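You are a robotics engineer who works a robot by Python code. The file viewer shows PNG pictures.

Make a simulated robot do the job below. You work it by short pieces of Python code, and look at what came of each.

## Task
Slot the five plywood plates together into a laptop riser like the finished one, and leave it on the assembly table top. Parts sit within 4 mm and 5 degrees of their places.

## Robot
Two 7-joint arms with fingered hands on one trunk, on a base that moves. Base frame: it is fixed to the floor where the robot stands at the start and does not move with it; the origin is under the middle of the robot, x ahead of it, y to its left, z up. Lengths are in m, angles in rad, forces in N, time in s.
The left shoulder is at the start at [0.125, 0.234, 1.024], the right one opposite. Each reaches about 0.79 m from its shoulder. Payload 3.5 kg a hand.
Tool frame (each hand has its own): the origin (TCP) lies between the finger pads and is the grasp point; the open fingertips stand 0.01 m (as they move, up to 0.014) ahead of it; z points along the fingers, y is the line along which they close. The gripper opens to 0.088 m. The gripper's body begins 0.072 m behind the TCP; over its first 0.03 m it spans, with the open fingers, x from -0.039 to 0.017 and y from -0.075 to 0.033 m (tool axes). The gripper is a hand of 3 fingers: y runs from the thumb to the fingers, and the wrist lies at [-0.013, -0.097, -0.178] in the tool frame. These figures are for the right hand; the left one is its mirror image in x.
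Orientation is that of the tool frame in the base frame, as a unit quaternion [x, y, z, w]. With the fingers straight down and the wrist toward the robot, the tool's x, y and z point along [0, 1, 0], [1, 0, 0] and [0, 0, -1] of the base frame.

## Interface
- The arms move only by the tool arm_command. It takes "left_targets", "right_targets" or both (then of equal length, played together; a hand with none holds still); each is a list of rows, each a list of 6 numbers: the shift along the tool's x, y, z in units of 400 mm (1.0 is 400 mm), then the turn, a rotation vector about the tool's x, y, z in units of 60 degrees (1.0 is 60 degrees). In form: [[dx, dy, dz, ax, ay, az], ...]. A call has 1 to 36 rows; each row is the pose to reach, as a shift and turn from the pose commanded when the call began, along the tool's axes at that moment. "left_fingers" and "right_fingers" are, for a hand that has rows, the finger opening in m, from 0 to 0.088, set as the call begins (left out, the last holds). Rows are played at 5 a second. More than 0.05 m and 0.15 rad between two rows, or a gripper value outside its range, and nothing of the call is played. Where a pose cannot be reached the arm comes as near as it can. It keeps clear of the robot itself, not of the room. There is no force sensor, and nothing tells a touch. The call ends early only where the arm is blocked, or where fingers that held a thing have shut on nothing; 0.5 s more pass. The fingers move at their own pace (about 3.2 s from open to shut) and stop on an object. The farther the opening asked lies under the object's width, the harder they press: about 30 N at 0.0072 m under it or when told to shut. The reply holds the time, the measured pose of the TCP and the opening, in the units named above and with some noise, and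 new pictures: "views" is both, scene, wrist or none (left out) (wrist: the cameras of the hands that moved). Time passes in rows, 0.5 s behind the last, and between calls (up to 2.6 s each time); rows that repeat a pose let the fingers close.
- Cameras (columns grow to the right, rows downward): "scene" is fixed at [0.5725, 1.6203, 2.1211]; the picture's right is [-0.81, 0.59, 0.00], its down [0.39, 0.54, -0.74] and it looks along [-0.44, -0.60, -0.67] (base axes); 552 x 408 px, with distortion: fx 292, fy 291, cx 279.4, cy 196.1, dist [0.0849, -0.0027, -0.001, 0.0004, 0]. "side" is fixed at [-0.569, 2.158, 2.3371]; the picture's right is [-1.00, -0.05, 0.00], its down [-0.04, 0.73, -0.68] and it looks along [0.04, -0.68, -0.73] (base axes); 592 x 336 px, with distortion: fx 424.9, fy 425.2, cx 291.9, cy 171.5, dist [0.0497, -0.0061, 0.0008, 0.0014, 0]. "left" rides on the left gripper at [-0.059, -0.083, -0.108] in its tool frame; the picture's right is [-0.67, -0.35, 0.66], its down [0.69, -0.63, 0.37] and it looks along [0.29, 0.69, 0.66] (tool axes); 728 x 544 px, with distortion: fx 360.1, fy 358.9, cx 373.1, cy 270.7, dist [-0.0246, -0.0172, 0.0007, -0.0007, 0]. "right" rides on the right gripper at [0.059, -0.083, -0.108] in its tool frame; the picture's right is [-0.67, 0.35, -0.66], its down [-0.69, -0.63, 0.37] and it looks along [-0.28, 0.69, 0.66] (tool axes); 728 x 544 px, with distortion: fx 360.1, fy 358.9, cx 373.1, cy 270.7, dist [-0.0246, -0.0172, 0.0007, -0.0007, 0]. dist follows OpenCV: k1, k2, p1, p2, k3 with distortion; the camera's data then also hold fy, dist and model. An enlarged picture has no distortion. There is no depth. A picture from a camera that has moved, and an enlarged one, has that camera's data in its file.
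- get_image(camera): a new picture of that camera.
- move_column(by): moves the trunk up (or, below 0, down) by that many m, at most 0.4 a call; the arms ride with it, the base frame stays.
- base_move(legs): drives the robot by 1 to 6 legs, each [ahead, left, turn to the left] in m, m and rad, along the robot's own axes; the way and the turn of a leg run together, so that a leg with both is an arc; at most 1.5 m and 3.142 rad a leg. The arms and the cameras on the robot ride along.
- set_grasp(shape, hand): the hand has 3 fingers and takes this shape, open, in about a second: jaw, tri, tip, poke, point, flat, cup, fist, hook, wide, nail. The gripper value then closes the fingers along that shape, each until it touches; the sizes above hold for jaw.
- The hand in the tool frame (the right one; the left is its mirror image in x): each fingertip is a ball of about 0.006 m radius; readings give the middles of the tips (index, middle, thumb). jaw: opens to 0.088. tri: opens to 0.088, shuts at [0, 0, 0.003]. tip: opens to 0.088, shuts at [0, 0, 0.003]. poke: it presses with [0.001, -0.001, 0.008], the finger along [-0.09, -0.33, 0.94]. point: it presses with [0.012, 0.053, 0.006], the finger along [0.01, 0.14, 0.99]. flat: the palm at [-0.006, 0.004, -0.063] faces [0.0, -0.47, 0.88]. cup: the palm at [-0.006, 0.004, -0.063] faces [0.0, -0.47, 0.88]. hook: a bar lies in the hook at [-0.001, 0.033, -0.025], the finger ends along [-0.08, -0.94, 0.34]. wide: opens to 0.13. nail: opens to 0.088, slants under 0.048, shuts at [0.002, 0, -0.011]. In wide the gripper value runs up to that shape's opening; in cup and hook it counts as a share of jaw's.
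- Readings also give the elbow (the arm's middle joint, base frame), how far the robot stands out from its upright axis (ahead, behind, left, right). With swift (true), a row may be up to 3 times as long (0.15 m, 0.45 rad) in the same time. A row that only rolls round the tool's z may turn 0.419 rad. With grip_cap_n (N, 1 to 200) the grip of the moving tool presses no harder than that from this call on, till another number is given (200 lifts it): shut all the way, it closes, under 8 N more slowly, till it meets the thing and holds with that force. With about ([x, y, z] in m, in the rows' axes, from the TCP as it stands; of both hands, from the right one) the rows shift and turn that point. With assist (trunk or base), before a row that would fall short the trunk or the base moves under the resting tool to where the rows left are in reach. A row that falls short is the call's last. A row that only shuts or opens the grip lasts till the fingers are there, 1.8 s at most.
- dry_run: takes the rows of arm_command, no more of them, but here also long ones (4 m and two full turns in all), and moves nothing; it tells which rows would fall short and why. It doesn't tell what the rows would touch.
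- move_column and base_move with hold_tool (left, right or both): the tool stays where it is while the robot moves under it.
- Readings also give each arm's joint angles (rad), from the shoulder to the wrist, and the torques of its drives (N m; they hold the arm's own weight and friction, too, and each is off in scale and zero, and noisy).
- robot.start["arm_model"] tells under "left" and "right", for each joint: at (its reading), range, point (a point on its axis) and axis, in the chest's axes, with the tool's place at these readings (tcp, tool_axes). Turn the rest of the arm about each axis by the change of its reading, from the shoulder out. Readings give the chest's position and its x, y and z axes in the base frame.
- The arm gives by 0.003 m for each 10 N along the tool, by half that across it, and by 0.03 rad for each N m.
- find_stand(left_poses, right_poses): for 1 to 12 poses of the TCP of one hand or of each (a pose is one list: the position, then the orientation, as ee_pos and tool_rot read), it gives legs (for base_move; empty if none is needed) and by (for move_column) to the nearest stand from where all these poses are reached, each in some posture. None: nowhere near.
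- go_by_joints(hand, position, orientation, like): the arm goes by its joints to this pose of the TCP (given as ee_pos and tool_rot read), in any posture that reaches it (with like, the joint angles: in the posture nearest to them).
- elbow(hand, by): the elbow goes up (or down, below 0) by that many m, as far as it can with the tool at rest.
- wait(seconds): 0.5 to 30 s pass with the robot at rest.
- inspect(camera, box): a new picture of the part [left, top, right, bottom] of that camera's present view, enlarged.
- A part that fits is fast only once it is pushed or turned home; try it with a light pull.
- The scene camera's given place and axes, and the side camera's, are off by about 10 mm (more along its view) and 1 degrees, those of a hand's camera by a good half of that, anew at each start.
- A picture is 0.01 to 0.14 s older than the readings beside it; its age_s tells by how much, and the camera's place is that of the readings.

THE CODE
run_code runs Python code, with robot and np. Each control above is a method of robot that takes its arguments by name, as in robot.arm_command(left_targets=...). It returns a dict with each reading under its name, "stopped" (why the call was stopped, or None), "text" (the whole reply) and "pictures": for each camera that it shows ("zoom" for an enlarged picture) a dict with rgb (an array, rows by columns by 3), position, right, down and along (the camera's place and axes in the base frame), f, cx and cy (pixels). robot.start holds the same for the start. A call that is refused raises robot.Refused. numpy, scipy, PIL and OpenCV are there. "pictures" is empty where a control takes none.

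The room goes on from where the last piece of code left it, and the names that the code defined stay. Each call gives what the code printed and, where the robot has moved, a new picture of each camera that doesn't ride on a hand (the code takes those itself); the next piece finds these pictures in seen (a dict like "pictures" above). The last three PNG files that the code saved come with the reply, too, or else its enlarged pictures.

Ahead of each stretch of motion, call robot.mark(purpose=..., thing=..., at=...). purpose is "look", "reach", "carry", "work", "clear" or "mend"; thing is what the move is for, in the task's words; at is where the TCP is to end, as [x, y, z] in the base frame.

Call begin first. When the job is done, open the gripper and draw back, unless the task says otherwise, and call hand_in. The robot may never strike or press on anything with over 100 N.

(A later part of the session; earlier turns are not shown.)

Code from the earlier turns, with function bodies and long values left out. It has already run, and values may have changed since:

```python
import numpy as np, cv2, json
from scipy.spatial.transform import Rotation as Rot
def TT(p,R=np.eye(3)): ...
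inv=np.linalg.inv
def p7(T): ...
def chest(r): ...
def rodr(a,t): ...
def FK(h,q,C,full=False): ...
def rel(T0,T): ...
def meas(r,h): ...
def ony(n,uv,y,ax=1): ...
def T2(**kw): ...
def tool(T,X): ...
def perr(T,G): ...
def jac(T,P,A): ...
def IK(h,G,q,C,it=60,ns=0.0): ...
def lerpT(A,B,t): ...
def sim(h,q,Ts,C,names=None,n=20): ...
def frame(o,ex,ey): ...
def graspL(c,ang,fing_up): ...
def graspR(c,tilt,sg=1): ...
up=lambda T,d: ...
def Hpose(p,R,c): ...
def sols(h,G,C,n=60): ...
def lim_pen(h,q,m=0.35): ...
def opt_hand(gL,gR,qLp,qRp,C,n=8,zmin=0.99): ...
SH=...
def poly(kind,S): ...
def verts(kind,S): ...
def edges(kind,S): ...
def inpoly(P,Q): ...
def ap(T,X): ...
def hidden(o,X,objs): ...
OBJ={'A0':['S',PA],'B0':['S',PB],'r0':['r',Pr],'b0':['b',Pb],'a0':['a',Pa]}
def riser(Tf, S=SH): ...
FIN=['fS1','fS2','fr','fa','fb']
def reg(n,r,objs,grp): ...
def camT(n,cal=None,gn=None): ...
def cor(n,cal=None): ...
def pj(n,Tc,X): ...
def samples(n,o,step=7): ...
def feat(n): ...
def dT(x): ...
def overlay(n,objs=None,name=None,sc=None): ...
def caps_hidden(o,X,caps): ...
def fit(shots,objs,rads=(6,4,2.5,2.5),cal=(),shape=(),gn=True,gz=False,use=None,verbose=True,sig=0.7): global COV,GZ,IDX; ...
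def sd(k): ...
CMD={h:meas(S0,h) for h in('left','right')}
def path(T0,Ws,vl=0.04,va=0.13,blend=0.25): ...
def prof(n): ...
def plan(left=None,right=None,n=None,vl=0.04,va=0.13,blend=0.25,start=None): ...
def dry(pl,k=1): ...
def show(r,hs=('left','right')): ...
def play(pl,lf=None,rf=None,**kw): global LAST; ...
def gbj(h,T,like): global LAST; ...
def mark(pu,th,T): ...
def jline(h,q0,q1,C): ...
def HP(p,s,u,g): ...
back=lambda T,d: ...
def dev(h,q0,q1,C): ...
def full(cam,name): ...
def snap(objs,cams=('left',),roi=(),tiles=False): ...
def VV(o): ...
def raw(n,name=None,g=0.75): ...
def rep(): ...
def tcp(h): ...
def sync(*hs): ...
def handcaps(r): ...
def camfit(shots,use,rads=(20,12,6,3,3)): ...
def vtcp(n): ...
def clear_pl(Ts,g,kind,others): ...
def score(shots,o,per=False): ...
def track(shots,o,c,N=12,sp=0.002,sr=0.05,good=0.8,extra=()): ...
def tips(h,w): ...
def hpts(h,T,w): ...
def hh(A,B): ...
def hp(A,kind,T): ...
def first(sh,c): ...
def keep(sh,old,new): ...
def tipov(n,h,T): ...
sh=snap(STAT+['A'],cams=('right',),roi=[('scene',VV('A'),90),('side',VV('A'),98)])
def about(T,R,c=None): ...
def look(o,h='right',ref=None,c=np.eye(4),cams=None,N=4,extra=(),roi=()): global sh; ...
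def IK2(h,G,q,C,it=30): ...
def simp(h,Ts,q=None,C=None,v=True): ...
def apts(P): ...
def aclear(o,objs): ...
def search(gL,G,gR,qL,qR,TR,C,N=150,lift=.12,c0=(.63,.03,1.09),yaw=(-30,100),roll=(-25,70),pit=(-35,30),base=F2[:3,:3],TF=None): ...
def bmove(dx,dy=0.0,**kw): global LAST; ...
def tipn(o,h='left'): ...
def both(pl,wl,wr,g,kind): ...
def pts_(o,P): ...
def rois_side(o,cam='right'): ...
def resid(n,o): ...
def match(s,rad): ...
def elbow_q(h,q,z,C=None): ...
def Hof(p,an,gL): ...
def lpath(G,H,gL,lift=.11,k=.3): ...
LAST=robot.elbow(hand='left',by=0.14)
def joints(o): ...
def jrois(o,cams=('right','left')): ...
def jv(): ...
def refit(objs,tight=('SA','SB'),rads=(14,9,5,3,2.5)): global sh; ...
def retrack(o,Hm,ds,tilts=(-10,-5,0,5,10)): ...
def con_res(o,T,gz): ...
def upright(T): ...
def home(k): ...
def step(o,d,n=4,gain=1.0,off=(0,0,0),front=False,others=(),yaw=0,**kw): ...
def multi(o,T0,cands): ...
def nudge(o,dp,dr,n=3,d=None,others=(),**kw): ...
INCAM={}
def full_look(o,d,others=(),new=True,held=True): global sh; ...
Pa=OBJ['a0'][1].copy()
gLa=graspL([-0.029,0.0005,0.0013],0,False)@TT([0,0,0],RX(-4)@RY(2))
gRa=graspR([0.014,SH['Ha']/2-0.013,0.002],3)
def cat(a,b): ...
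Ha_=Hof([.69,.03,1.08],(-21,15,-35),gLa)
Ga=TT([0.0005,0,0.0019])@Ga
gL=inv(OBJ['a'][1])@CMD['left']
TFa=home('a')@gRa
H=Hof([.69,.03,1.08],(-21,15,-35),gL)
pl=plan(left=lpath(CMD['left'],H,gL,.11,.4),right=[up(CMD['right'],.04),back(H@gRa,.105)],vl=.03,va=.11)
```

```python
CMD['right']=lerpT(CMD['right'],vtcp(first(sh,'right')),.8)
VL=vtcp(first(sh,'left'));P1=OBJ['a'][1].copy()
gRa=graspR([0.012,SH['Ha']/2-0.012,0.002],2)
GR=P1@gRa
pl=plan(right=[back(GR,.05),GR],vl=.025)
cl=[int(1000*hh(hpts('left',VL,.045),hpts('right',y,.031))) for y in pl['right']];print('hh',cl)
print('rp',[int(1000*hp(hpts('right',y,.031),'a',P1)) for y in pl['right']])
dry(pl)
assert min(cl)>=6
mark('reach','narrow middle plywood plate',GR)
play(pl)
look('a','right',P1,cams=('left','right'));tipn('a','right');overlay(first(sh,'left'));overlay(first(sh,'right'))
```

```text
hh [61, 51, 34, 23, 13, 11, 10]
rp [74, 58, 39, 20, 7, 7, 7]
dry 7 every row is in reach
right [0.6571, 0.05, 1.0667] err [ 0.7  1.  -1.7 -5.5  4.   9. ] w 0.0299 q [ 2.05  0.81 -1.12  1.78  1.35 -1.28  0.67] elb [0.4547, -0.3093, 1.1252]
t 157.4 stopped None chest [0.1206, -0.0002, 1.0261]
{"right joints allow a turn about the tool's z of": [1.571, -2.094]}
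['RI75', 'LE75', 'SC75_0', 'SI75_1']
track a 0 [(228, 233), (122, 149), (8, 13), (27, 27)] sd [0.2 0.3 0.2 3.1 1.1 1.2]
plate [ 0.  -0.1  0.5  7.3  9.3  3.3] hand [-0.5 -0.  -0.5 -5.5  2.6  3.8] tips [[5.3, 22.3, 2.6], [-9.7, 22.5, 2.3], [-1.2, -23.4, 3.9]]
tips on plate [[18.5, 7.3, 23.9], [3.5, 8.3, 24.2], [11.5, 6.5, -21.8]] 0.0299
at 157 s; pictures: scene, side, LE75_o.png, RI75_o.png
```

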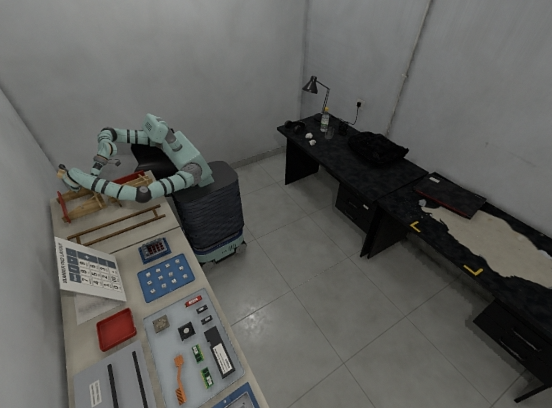

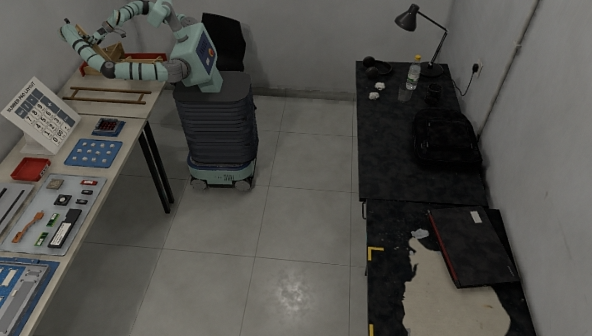

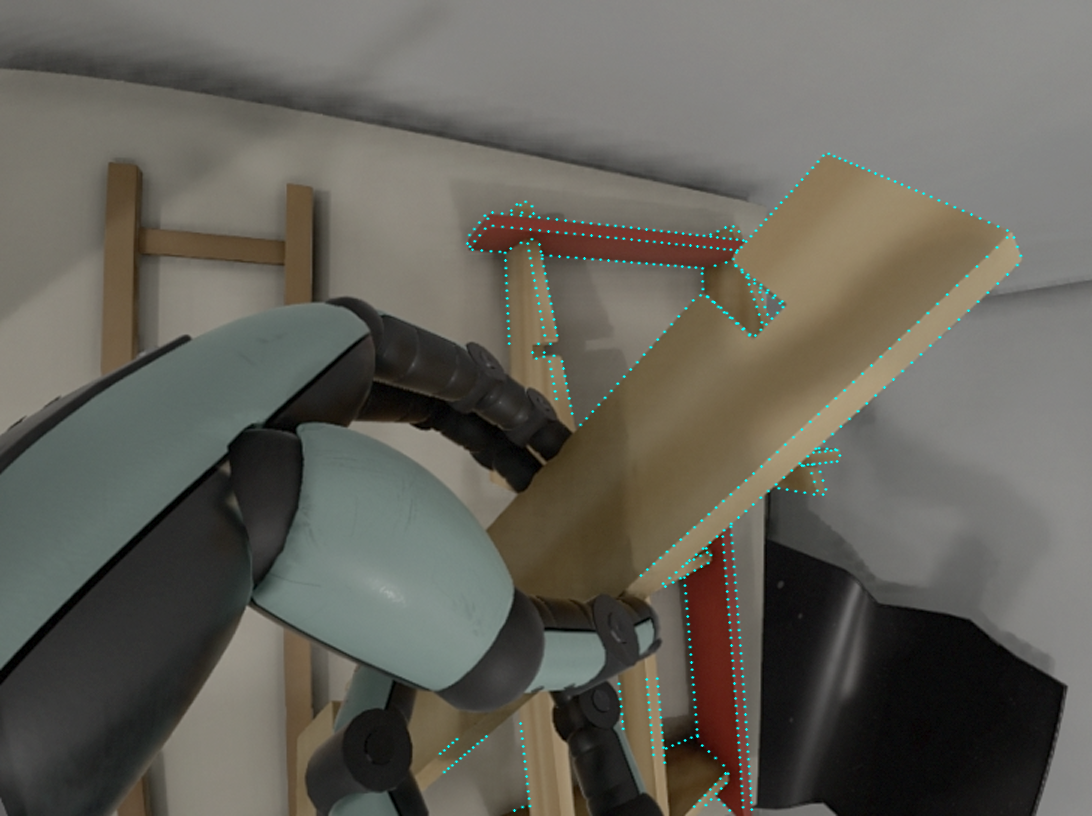

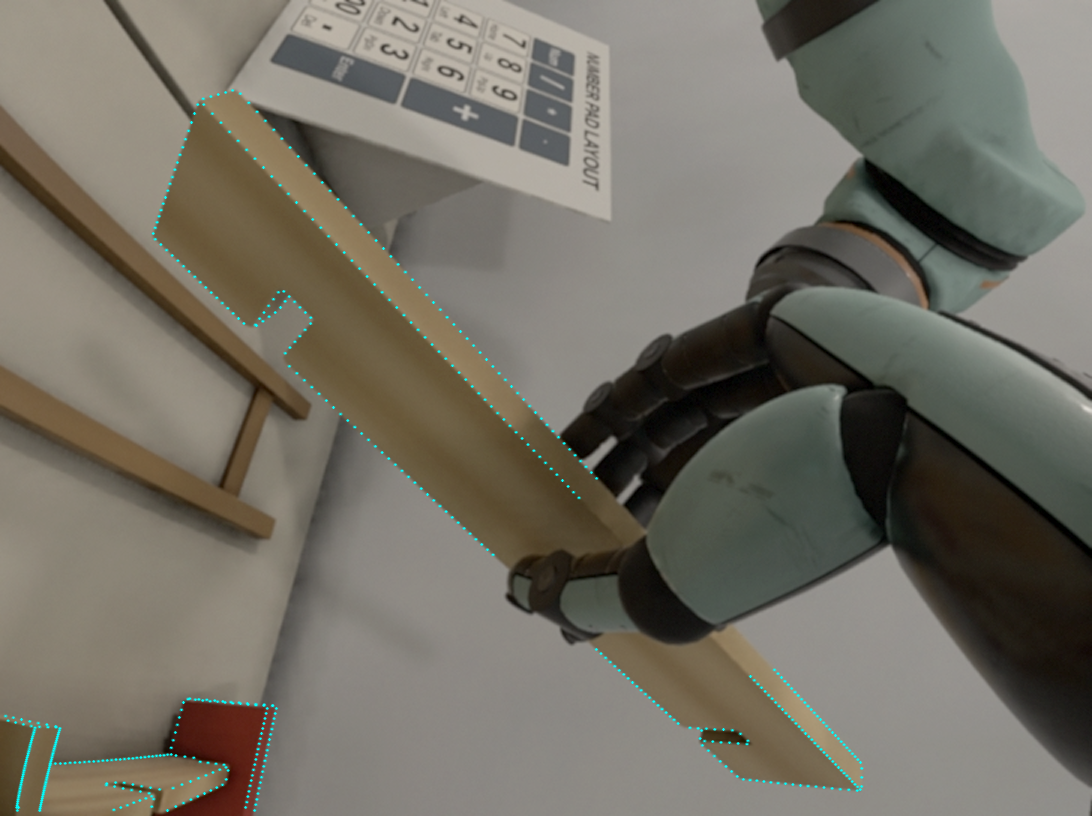

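```python
play({'right':[GR]*3},rf=0,grip_cap_n=18)
look('a','right',P1,cams=('left','right'));tipn('a','right');tipn('a','left');overlay(first(sh,'left'));overlay(first(sh,'right'))
print(LAST['right_joint torques'],LAST['left_joint torques'])
```

```text
right [0.657, 0.0499, 1.0668] err [ 0.6  0.9 -1.6 -5.5  4.   9. ] w 0.0027 q [ 2.05  0.81 -1.12  1.78  1.35 -1.28  0.67] elb [0.4547, -0.3093, 1.1252]
t 159.4 stopped None chest [0.1205, -0.0002, 1.0261]
{"right joints allow a turn about the tool's z of": [1.571, -2.094]}
['RI76', 'LE76', 'SC76_0', 'SI76_1']
track a 0 [(234, 241), (134, 143), (10, 14), (27, 28)] sd [0.2 0.3 0.2 3.1 1.  1.1]
plate [  0.7   1.7   1.6  60.7  15.2 -57.1] hand [-0.5 -0.2 -0.4 -6.   2.4  4.3] tips [[0.3, 8.0, 3.3], [-8.6, 6.9, 3.6], [-0.3, -7.8, 3.2]]
tips on plate [[14.0, 6.4, 6.3], [5.1, 6.6, 6.0], [12.0, 6.7, -9.4]] 0.0027
tips on plate [[-32.6, -25.2, 0.8], [-19.5, -26.7, -0.2], [-28.6, 26.7, -3.2]] 0.0368
[15.63, 3.13, 8.18, -2.31, -0.33, 0.05, 0.06] [17.29, 4.48, 3.97, 0.84, 0.22, 0.38, -0.07]
at 159 s; pictures: scene, side, LE76_o.png, RI76_o.png
```

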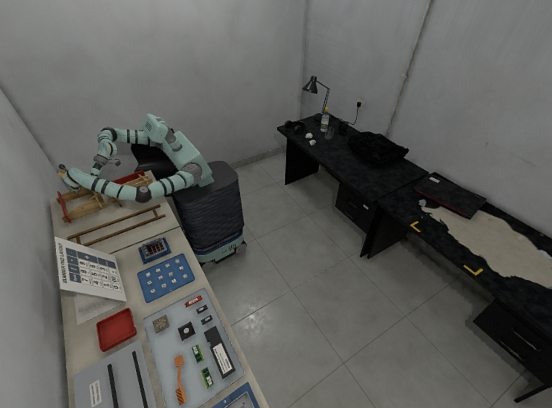

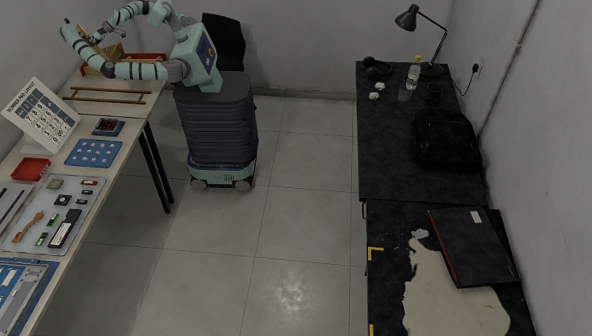

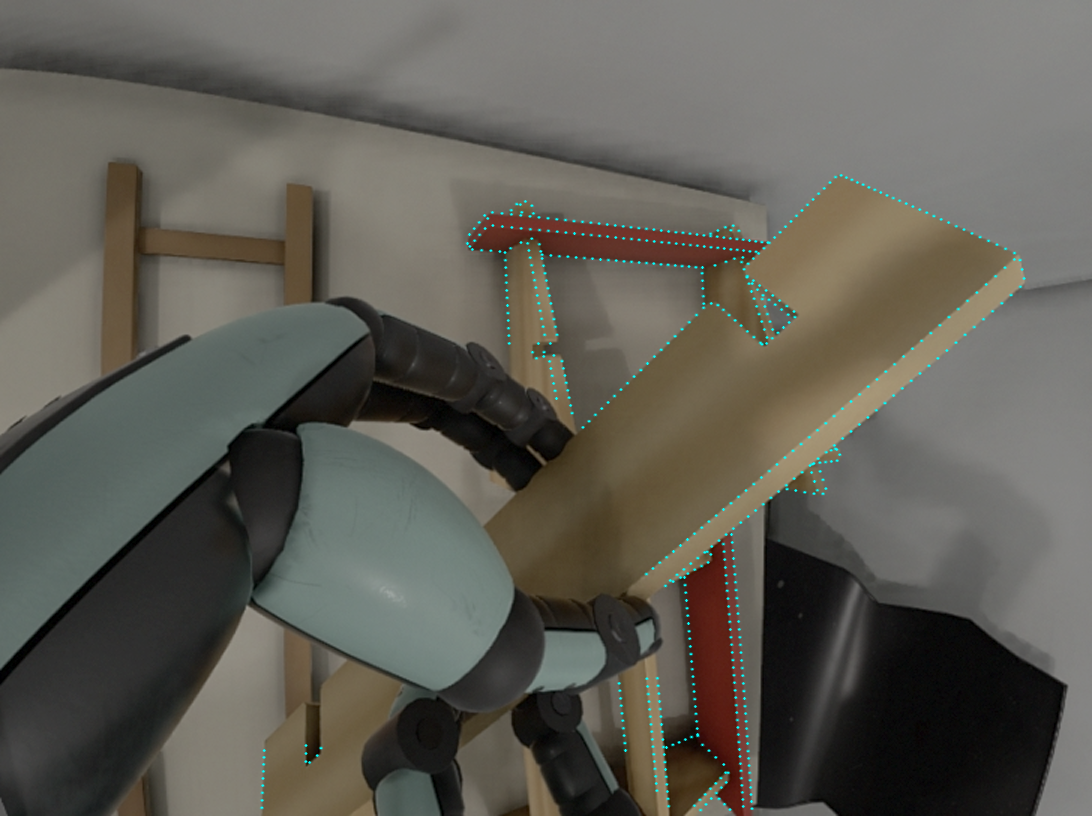

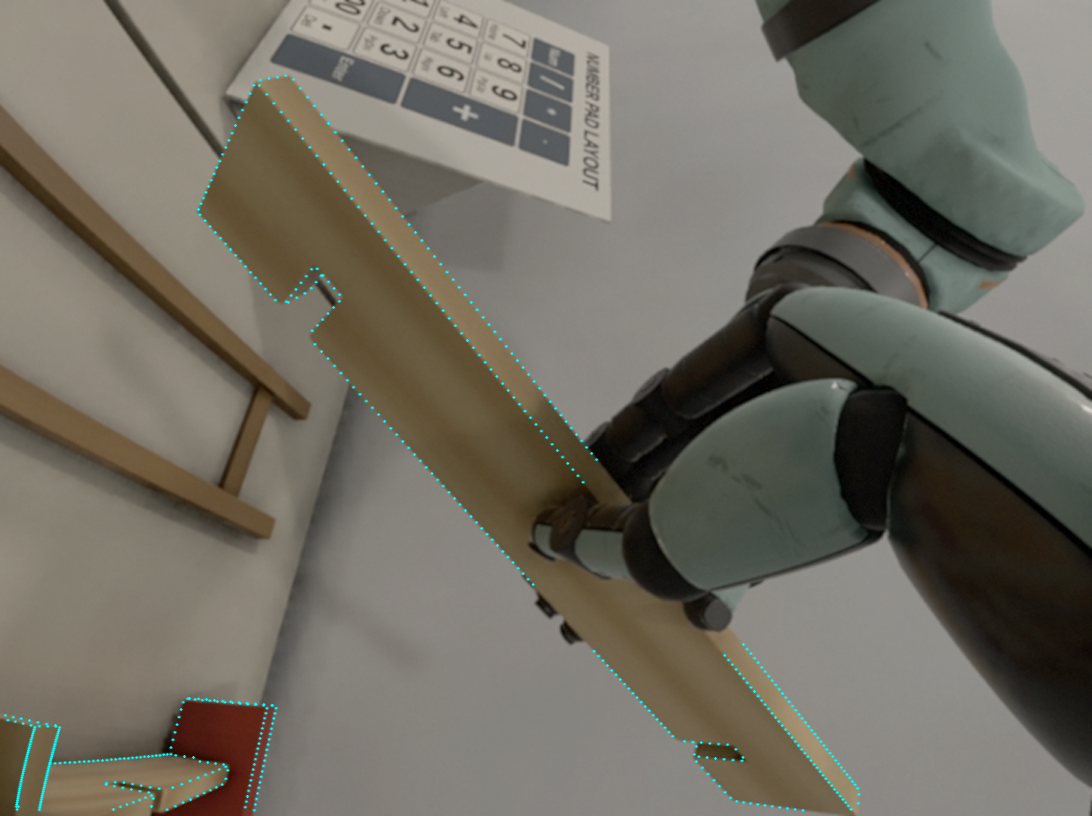

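```python
mark('clear','narrow middle plywood plate',back(CMD['left'],.06))
play({'left':[CMD['left']]},lf=SH['Ha']+0.024)
look('a','right',P1,cams=('left','right'));tipn('a','right');tipn('a','left');overlay(first(sh,'left'));overlay(first(sh,'right'))
gR=inv(OBJ['a'][1])@CMD['right'];print((perr(gRa,gR)*1000).round(1))
```

```text
left [0.691, 0.0305, 1.0819] err [ 1.   0.5  1.9 -0.5 -1.4 -3.7] w 0.0721 q [ 1.91  0.79 -0.88  1.01  2.53 -1.81  2.06] elb [0.4628, 0.3168, 1.0922]
t 160.8 stopped None chest [0.1205, -0.0002, 1.0261]
{"left joints allow a turn about the tool's z of": [2.269, -0.524]}
['RI77', 'LE77', 'SC77_0', 'SI77_1']
track a 0 [(236, 247), (136, 147), (9, 9), (16, 16)] sd [0.2 0.3 0.2 3.  1.  1.2]
plate [ 0.4  2.9  0.4 13.1 60.1 -6.5] hand [-0.6 -0.2 -0.4 -5.5  2.8  3.5] tips [[5.0, 7.6, 3.1], [-8.4, 7.7, 4.4], [-0.3, -7.8, 3.2]]
tips on plate [[17.1, 6.6, 5.9], [3.6, 6.5, 6.2], [11.5, 6.7, -9.4]] 0.0024
tips on plate [[-35.6, -38.1, -2.1], [-21.7, -39.7, -0.5], [-26.9, 42.1, -8.3]] 0.0721
[ -0.3  -0.9  -3.2 -22.7  11.4 -56.4]
at 161 s; pictures: scene, side, LE77_o.png, RI77_o.png
```

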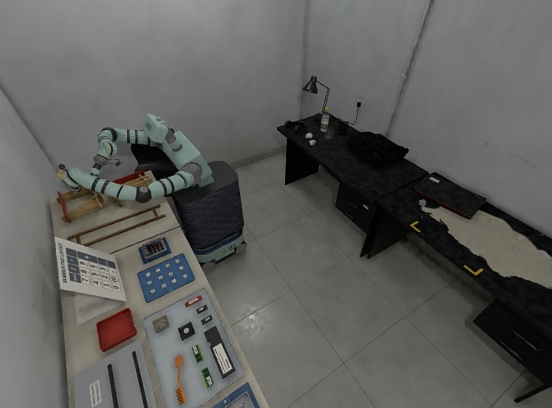

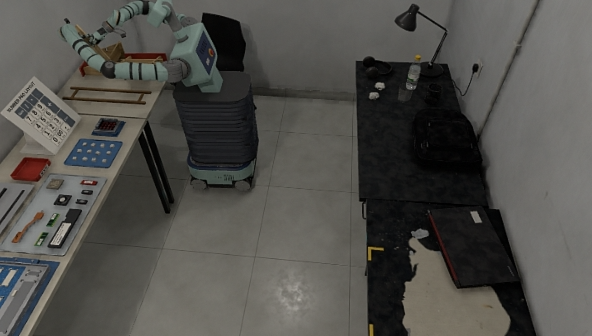

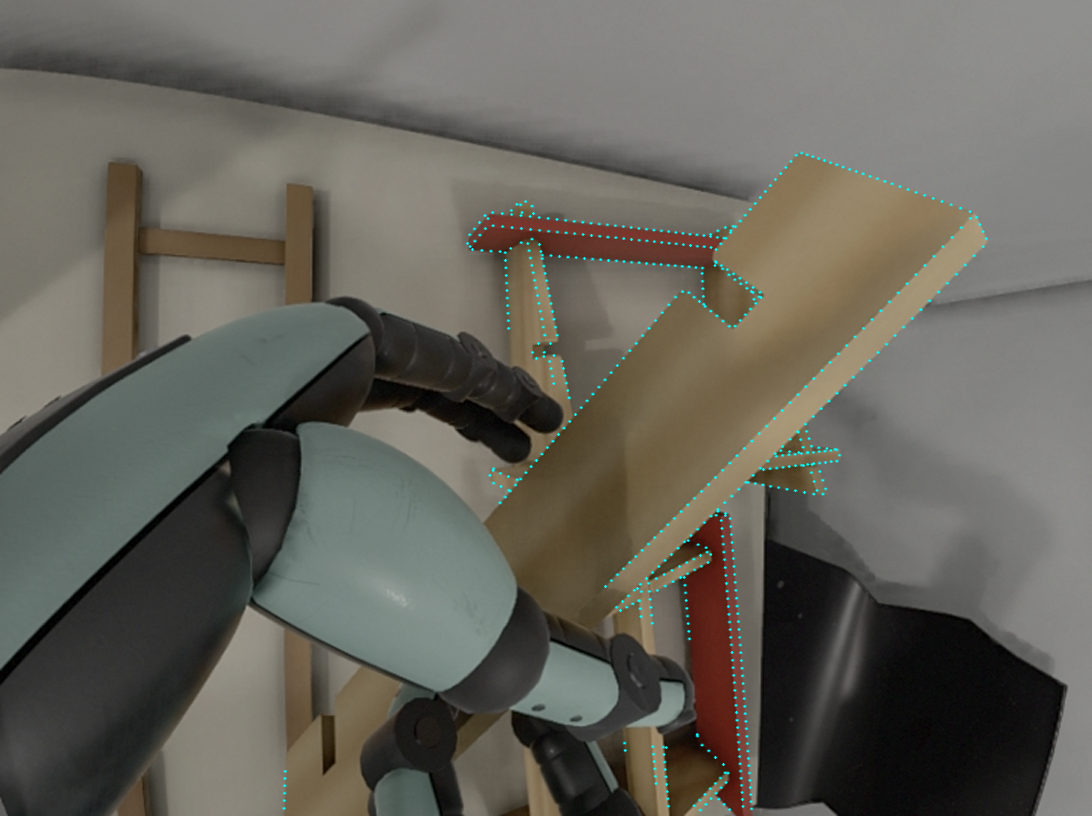

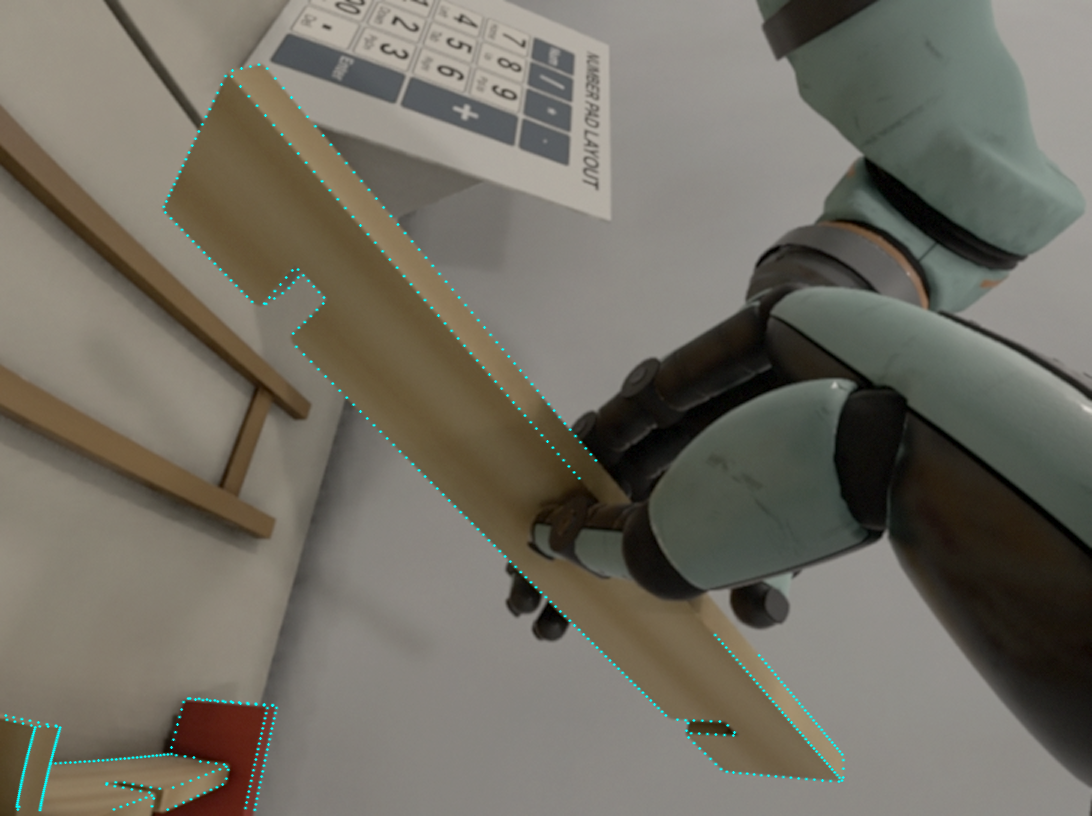

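```python
P2=OBJ['a'][1].copy()
TF=home('a')@gR
R1=TT(-0.022*P2[:3,2])@CMD['right'];L1=back(CMD['left'],.055)
L2=TT([0.69,0.17,1.08],lerpT(L1,Ga,.2)[:3,:3])
pl=plan(left=[L1,L2],right=[R1,up(TF,.145),up(TF,.069)],vl=.03,va=.105)
n=len(pl['right']);ll=plan(left=[L1,L2],vl=.03)['left'];pl['left']=ll+[ll[-1]]*(n-len(ll))
a=simp('left',pl['left']);b=simp('right',pl['right']);print('arm clear',round(aclear(a,FIN+['SA']),3),round(aclear(b,FIN+['SA','SB']),3))
both(pl,.072,.001,gR,'a');clear_pl(pl['right'],gR,'a',FIN+['SA','SB','b','r'])
n_=first(sh,'left');Tc=L2@inv(CMD['left'])@camT(n_);print(Tc[:3,3],pj(n_,Tc,np.array([[.757,-.047,.88],[.757,-.237,.88]]))*1.5)
print('hand vs others',[int(1000*hp(hpts('right',TF,0.032),*OBJ[b])) for b in ['SA','SB','r','b']])
dry(pl)
```

```text
l 17 [ 1.88  1.   -0.85  1.    2.58 -2.07  1.84] {'err': 0.0, 'step': 0.081, 'ez': 1.092, 'wz': 1.214, 'marg': 0.285, 'q6': 1.812} [0.44 0.37 1.1 ] [0.68 0.3  1.24]
r 17 [ 1.91  0.87 -1.3   1.37  1.59 -1.55  1.4 ] {'err': 0.0, 'step': 0.081, 'ez': 1.085, 'wz': 1.109, 'marg': 1.059, 'q6': 1.278} [ 0.46 -0.34  1.09] [ 0.65 -0.13  1.11]
arm clear 0.149 0.143
[13, 10, 30, 55, 86, 122, 154, 176, 175, 174, 175, 177, 181, 184, 187, 191, 193] [11, 40, 74, 98, 111, 117, 124, 132, 133, 138, 147, 159, 173, 184, 194, 203, 207]
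clear [110, 97, 94, 92, 92, 89, 84, 80, 78, 78, 81, 84, 81, 67, 41, 22, 16]
minz [176, 173, 173, 174, 174, 175, 175, 175, 176, 176, 176, 175, 170, 153, 125, 105, 98] maxx 0.782 maxy 0.102
[0.7048 0.1975 1.219 ] [[786.9362 355.3368]
 [987.6583 324.9574]]
hand vs others [26, 84, 39, 35]
dry 17 every row is in reach
at 161 s; pictures: scene, side
```

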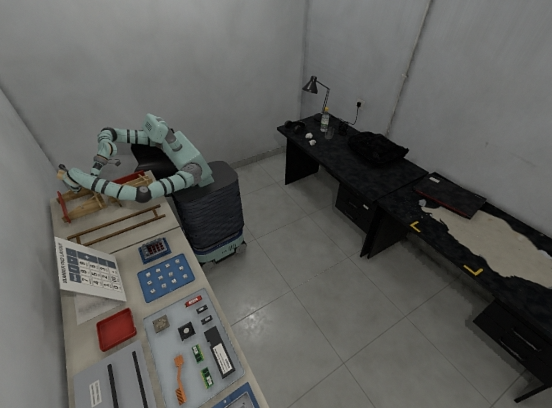

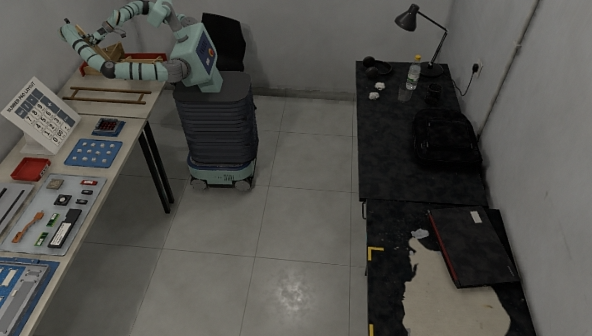

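```python
L2=TT([0.69,0.155,1.09],lerpT(L1,Ga,.2)[:3,:3])
ll=plan(left=[L1,L2],vl=.03)['left'];pl['left']=ll+[ll[-1]]*(n-len(ll));both(pl,.072,.001,gR,'a');dry(pl)
mark('carry','narrow middle plywood plate',TF)
play(pl)
OBJ['a'][1]=CMD['right']@inv(gR)
INCAM.pop('a',None)
J=full_look('a',.069);overlay(first(sh,'right'));jv()
```

```text
[13, 11, 33, 59, 92, 123, 145, 162, 161, 160, 160, 162, 166, 170, 174, 179, 181] [12, 42, 77, 101, 115, 120, 122, 123, 123, 127, 135, 147, 161, 173, 186, 196, 200]
dry 17 every row is in reach
left [0.6913, 0.1558, 1.0904] err [ 1.3  0.8  0.4 -0.2  4.2 -2.9] w 0.0722 q [ 1.95  0.98 -0.86  0.99  2.6  -2.1   1.9 ] elb [0.4407, 0.3676, 1.1065]
right [0.7564, -0.1306, 0.9314] err [ 1.2  0.6 -1.3 -2.1  3.   0.7] w 0.0024 q [ 1.94  0.89 -1.32  1.39  1.62 -1.56  1.41] elb [0.4595, -0.3407, 1.0855]
t 164.8 stopped None chest [0.1234, -0.0004, 1.0202]
{"left joints allow a turn about the tool's z of": [1.92, -0.349], "right joints allow a turn about the tool's z of": [1.396, -1.396]}
['LE78', 'RI78', 'SC78_0', 'SI78_1', 'RI78_2', 'RI78_3']
SA vs ref [-0.3  0.2 -0.3 -1.6 -0.5  2.4]
SB vs ref [ 0.1 -0.1 -0.1 -2.9 -1.  -3. ]
a [-1.2  0.8 68.4 -1.9  8.5  2.8] scores [0.74 0.85 0.74] 0 hand [-1.6  1.6 -0.7 -0.5  5.8 -1.8]
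   SA mouth dx -1.3 dy 0.6 | root dx -1.1 dy 0.7 | to go 68.5
   SB mouth dx -1.1 dy 0.3 | root dx -0.9 dy 0.3 | to go 68.7
at 165 s; pictures: scene, side, RI78_o.png, RI78_2_o.png, RI78_3_o.png
```

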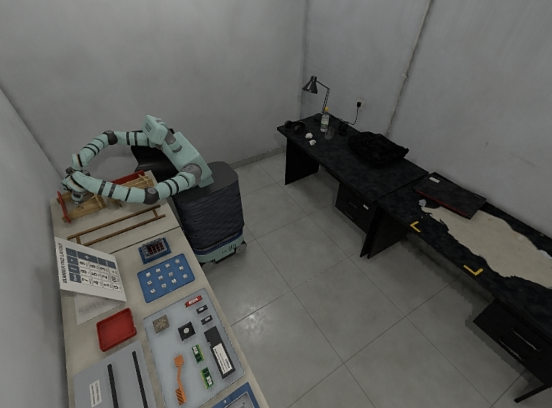

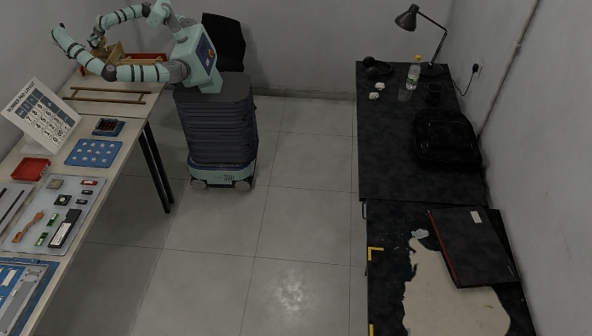

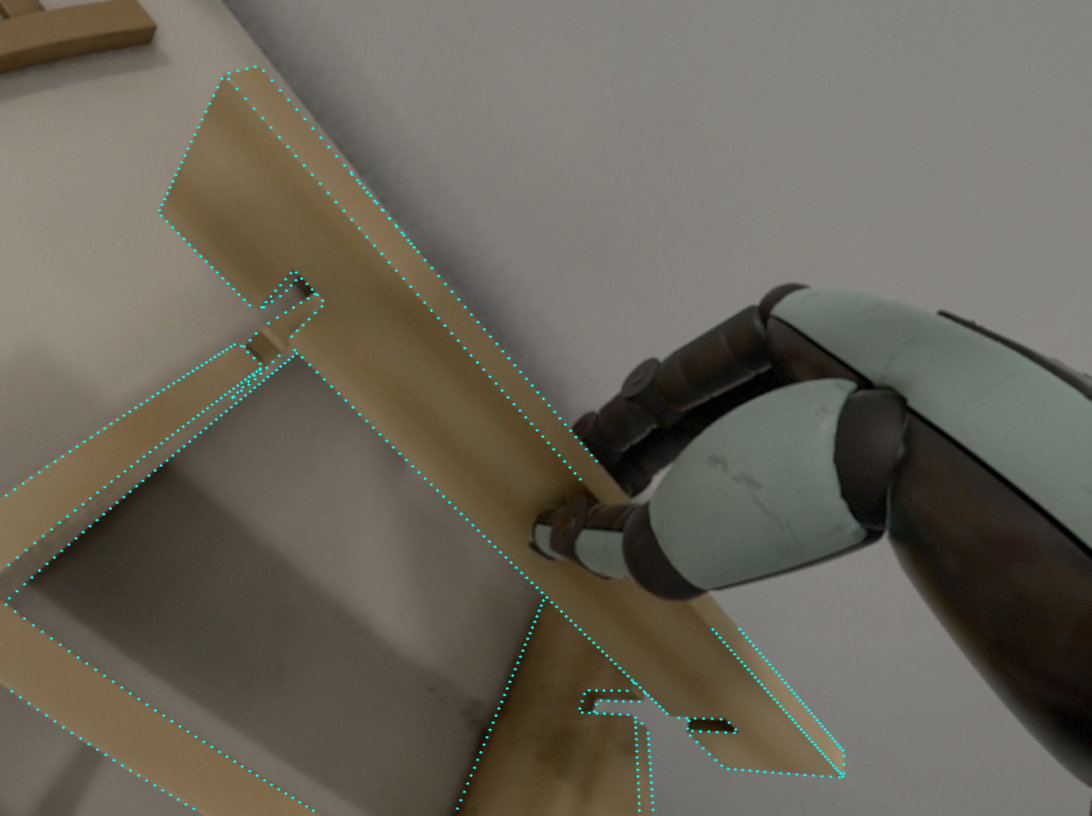

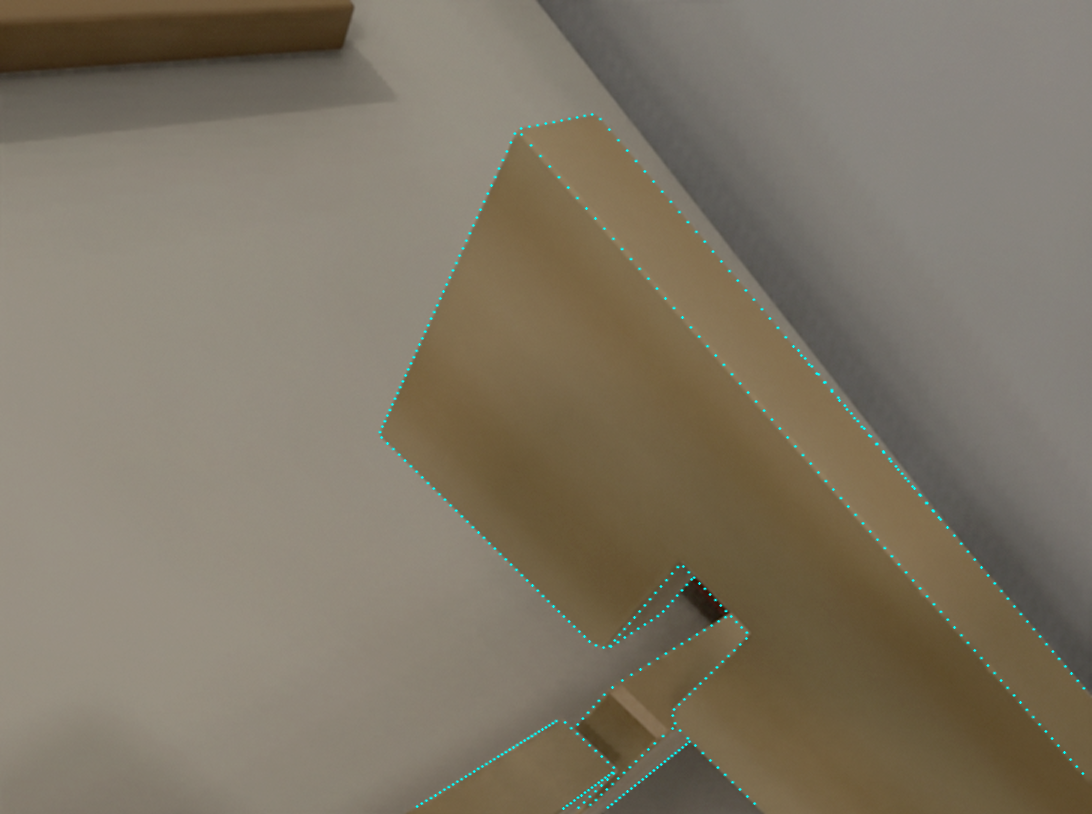

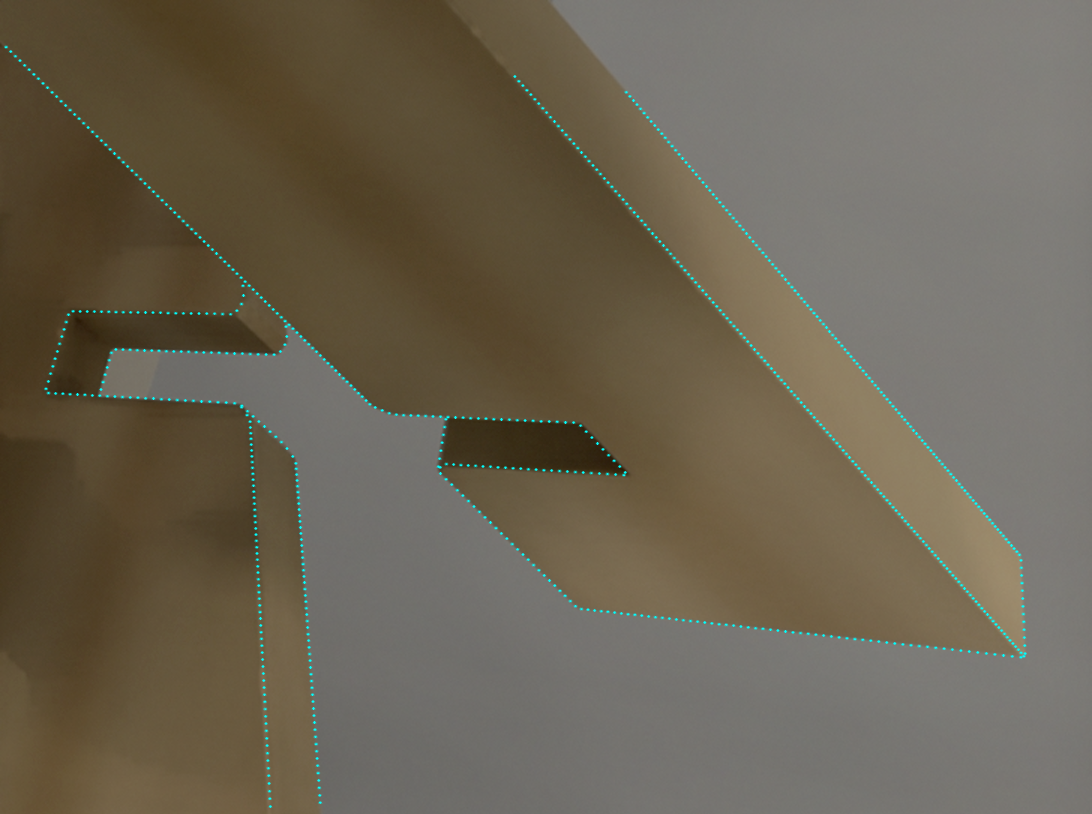

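```python
J=step('a',.0335,n=7,gain=1.0,off=(0.0003,0.0002,0),front=True);jv()
```

```text
right [0.758, -0.1317, 0.8973] err [ 1.5  0.  -0.6 -1.1  0.3  3.3] w 0.0022 q [ 1.89  0.89 -1.36  1.42  1.54 -1.47  1.44] elb [0.4566, -0.3421, 1.0772]
t 166.6 stopped None chest [0.1214, 0.0003, 1.0216]
{"right joints allow a turn about the tool's z of": [1.396, -1.571]}
[17.74, 3.52, 8.4, -1.49, -0.35, 0.0, 0.03] [[5.5, 6.8, 3.4], [-9.4, 6.7, 3.7], [-0.4, -9.0, 3.5]]
['LE79', 'RI79', 'SC79_0', 'SI79_1', 'RI79_2', 'RI79_3']
SA vs ref [-0.   0.4  0.1 -2.3  0.5  3.5]
SB vs ref [ 0.2  0.3  0.   8.3  0.  -7.1]
a [  0.3   0.2  34.7  -3.9 -12.2  -6. ] scores [0.71 0.78 0.76] 0 hand [-1.2  1.7  0.6 -0.8  1.  -1.4]
   SA mouth dx 1.2 dy -0.2 | root dx 0.9 dy -0.1 | to go 34.3
   SB mouth dx -0.1 dy 0.2 | root dx -0.4 dy 0.4 | to go 35.1
at 167 s; pictures: scene, side, RI79_o.png, RI79_2_o.png, RI79_3_o.png
```

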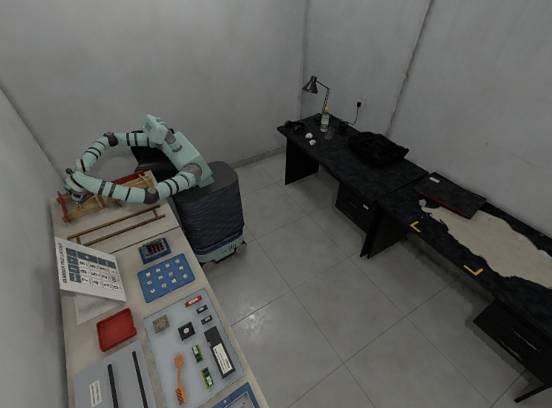

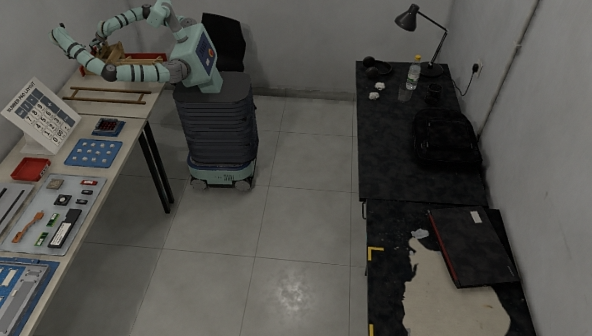

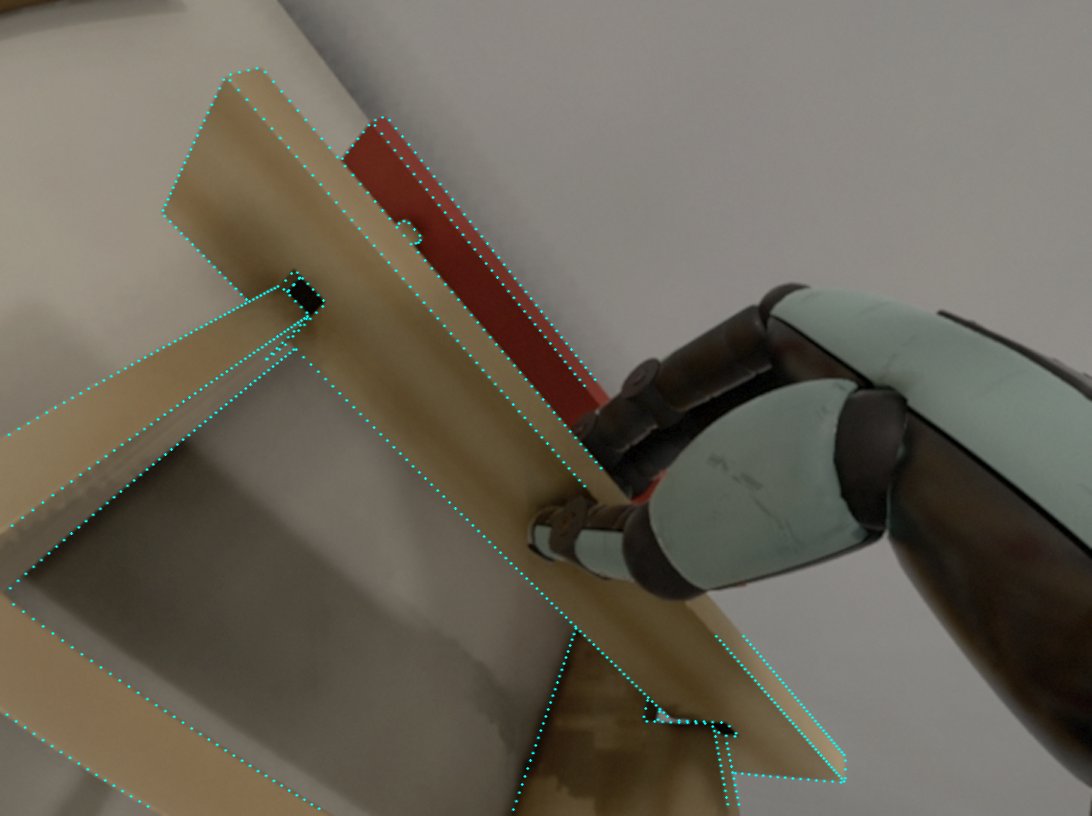

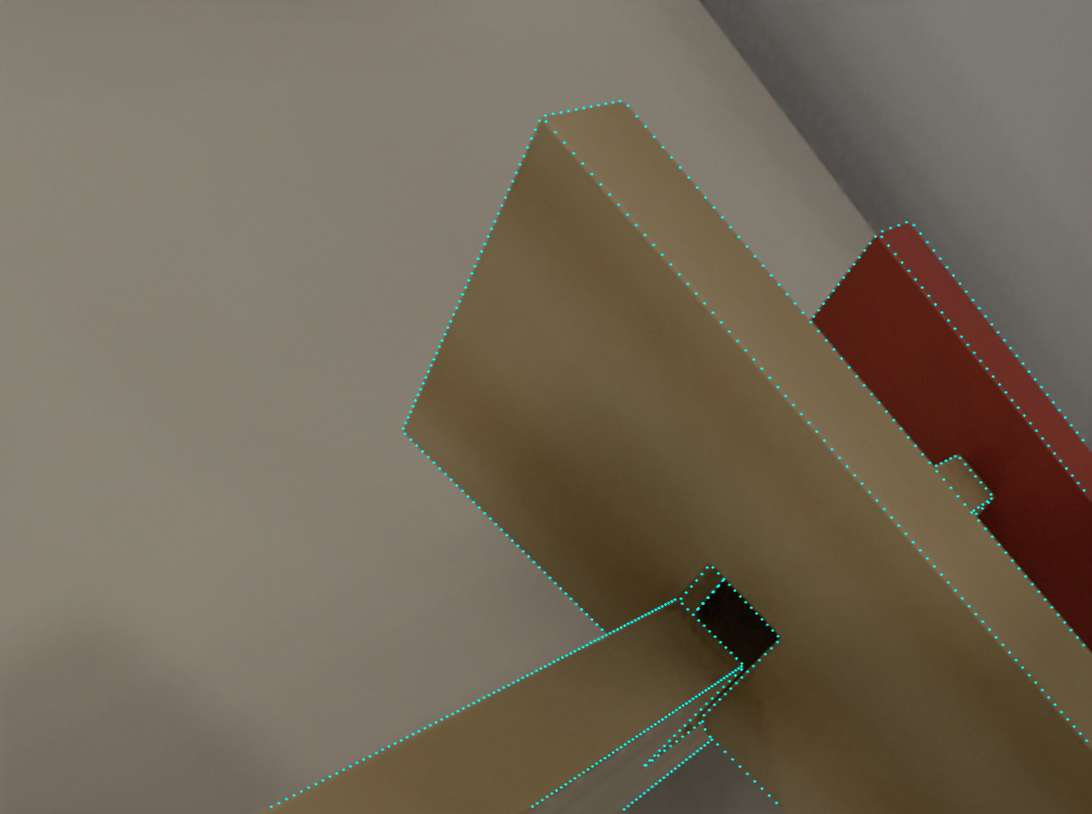

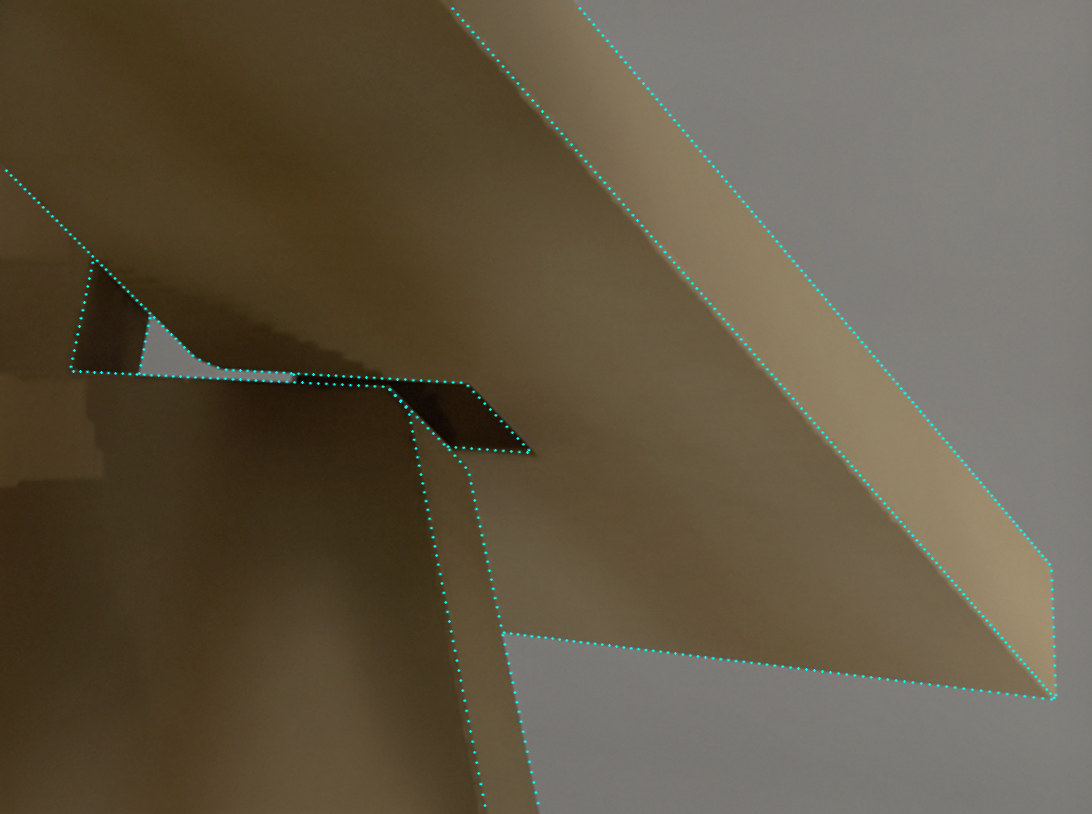

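```python
c=OBJ['a'][1][:3,3];Tn=TT([0.0003,0,0])@about(CMD['right'],Rot.from_rotvec(np.array([4,6,5])/1000).as_matrix(),c)
play({'right':[up(Tn,-.002),up(Tn,-.005),up(Tn,-.0073)]});print(LAST['right_joint torques'])
J=full_look('a',.0274);overlay(first(sh,'right'));jv()
```

```text
right [0.7579, -0.132, 0.8901] err [ 1.1 -0.2 -0.5 -2.4  3.   3.6] w 0.0022 q [ 1.88  0.88 -1.36  1.41  1.53 -1.46  1.42] elb [0.458, -0.342, 1.0714]
t 167.8 stopped None chest [0.1215, 0.0003, 1.0216]
{"right joints allow a turn about the tool's z of": [1.396, -1.571]}
[18.48, 4.02, 8.46, -1.34, -0.36, 0.02, 0.04]
['LE80', 'RI80', 'SC80_0', 'SI80_1', 'RI80_2', 'RI80_3']
SA vs ref [-0.1  0.6  0.2 -1.   0.8  1.7]
SB vs ref [-0.   0.4 -0.1  8.4 -0.6 -6. ]
a [ 1.   0.4 26.9  0.7 -3.  -2.7] scores [0.7  0.77 0.78] 0 hand [-0.9  1.8  0.1  0.3  2.  -2. ]
   SA mouth dx 1.3 dy -0.0 | root dx 1.3 dy -0.1 | to go 26.8
   SB mouth dx 0.8 dy 0.2 | root dx 0.8 dy 0.3 | to go 26.9
at 168 s; pictures: scene, side, RI80_o.png, RI80_2_o.png, RI80_3_o.png
```

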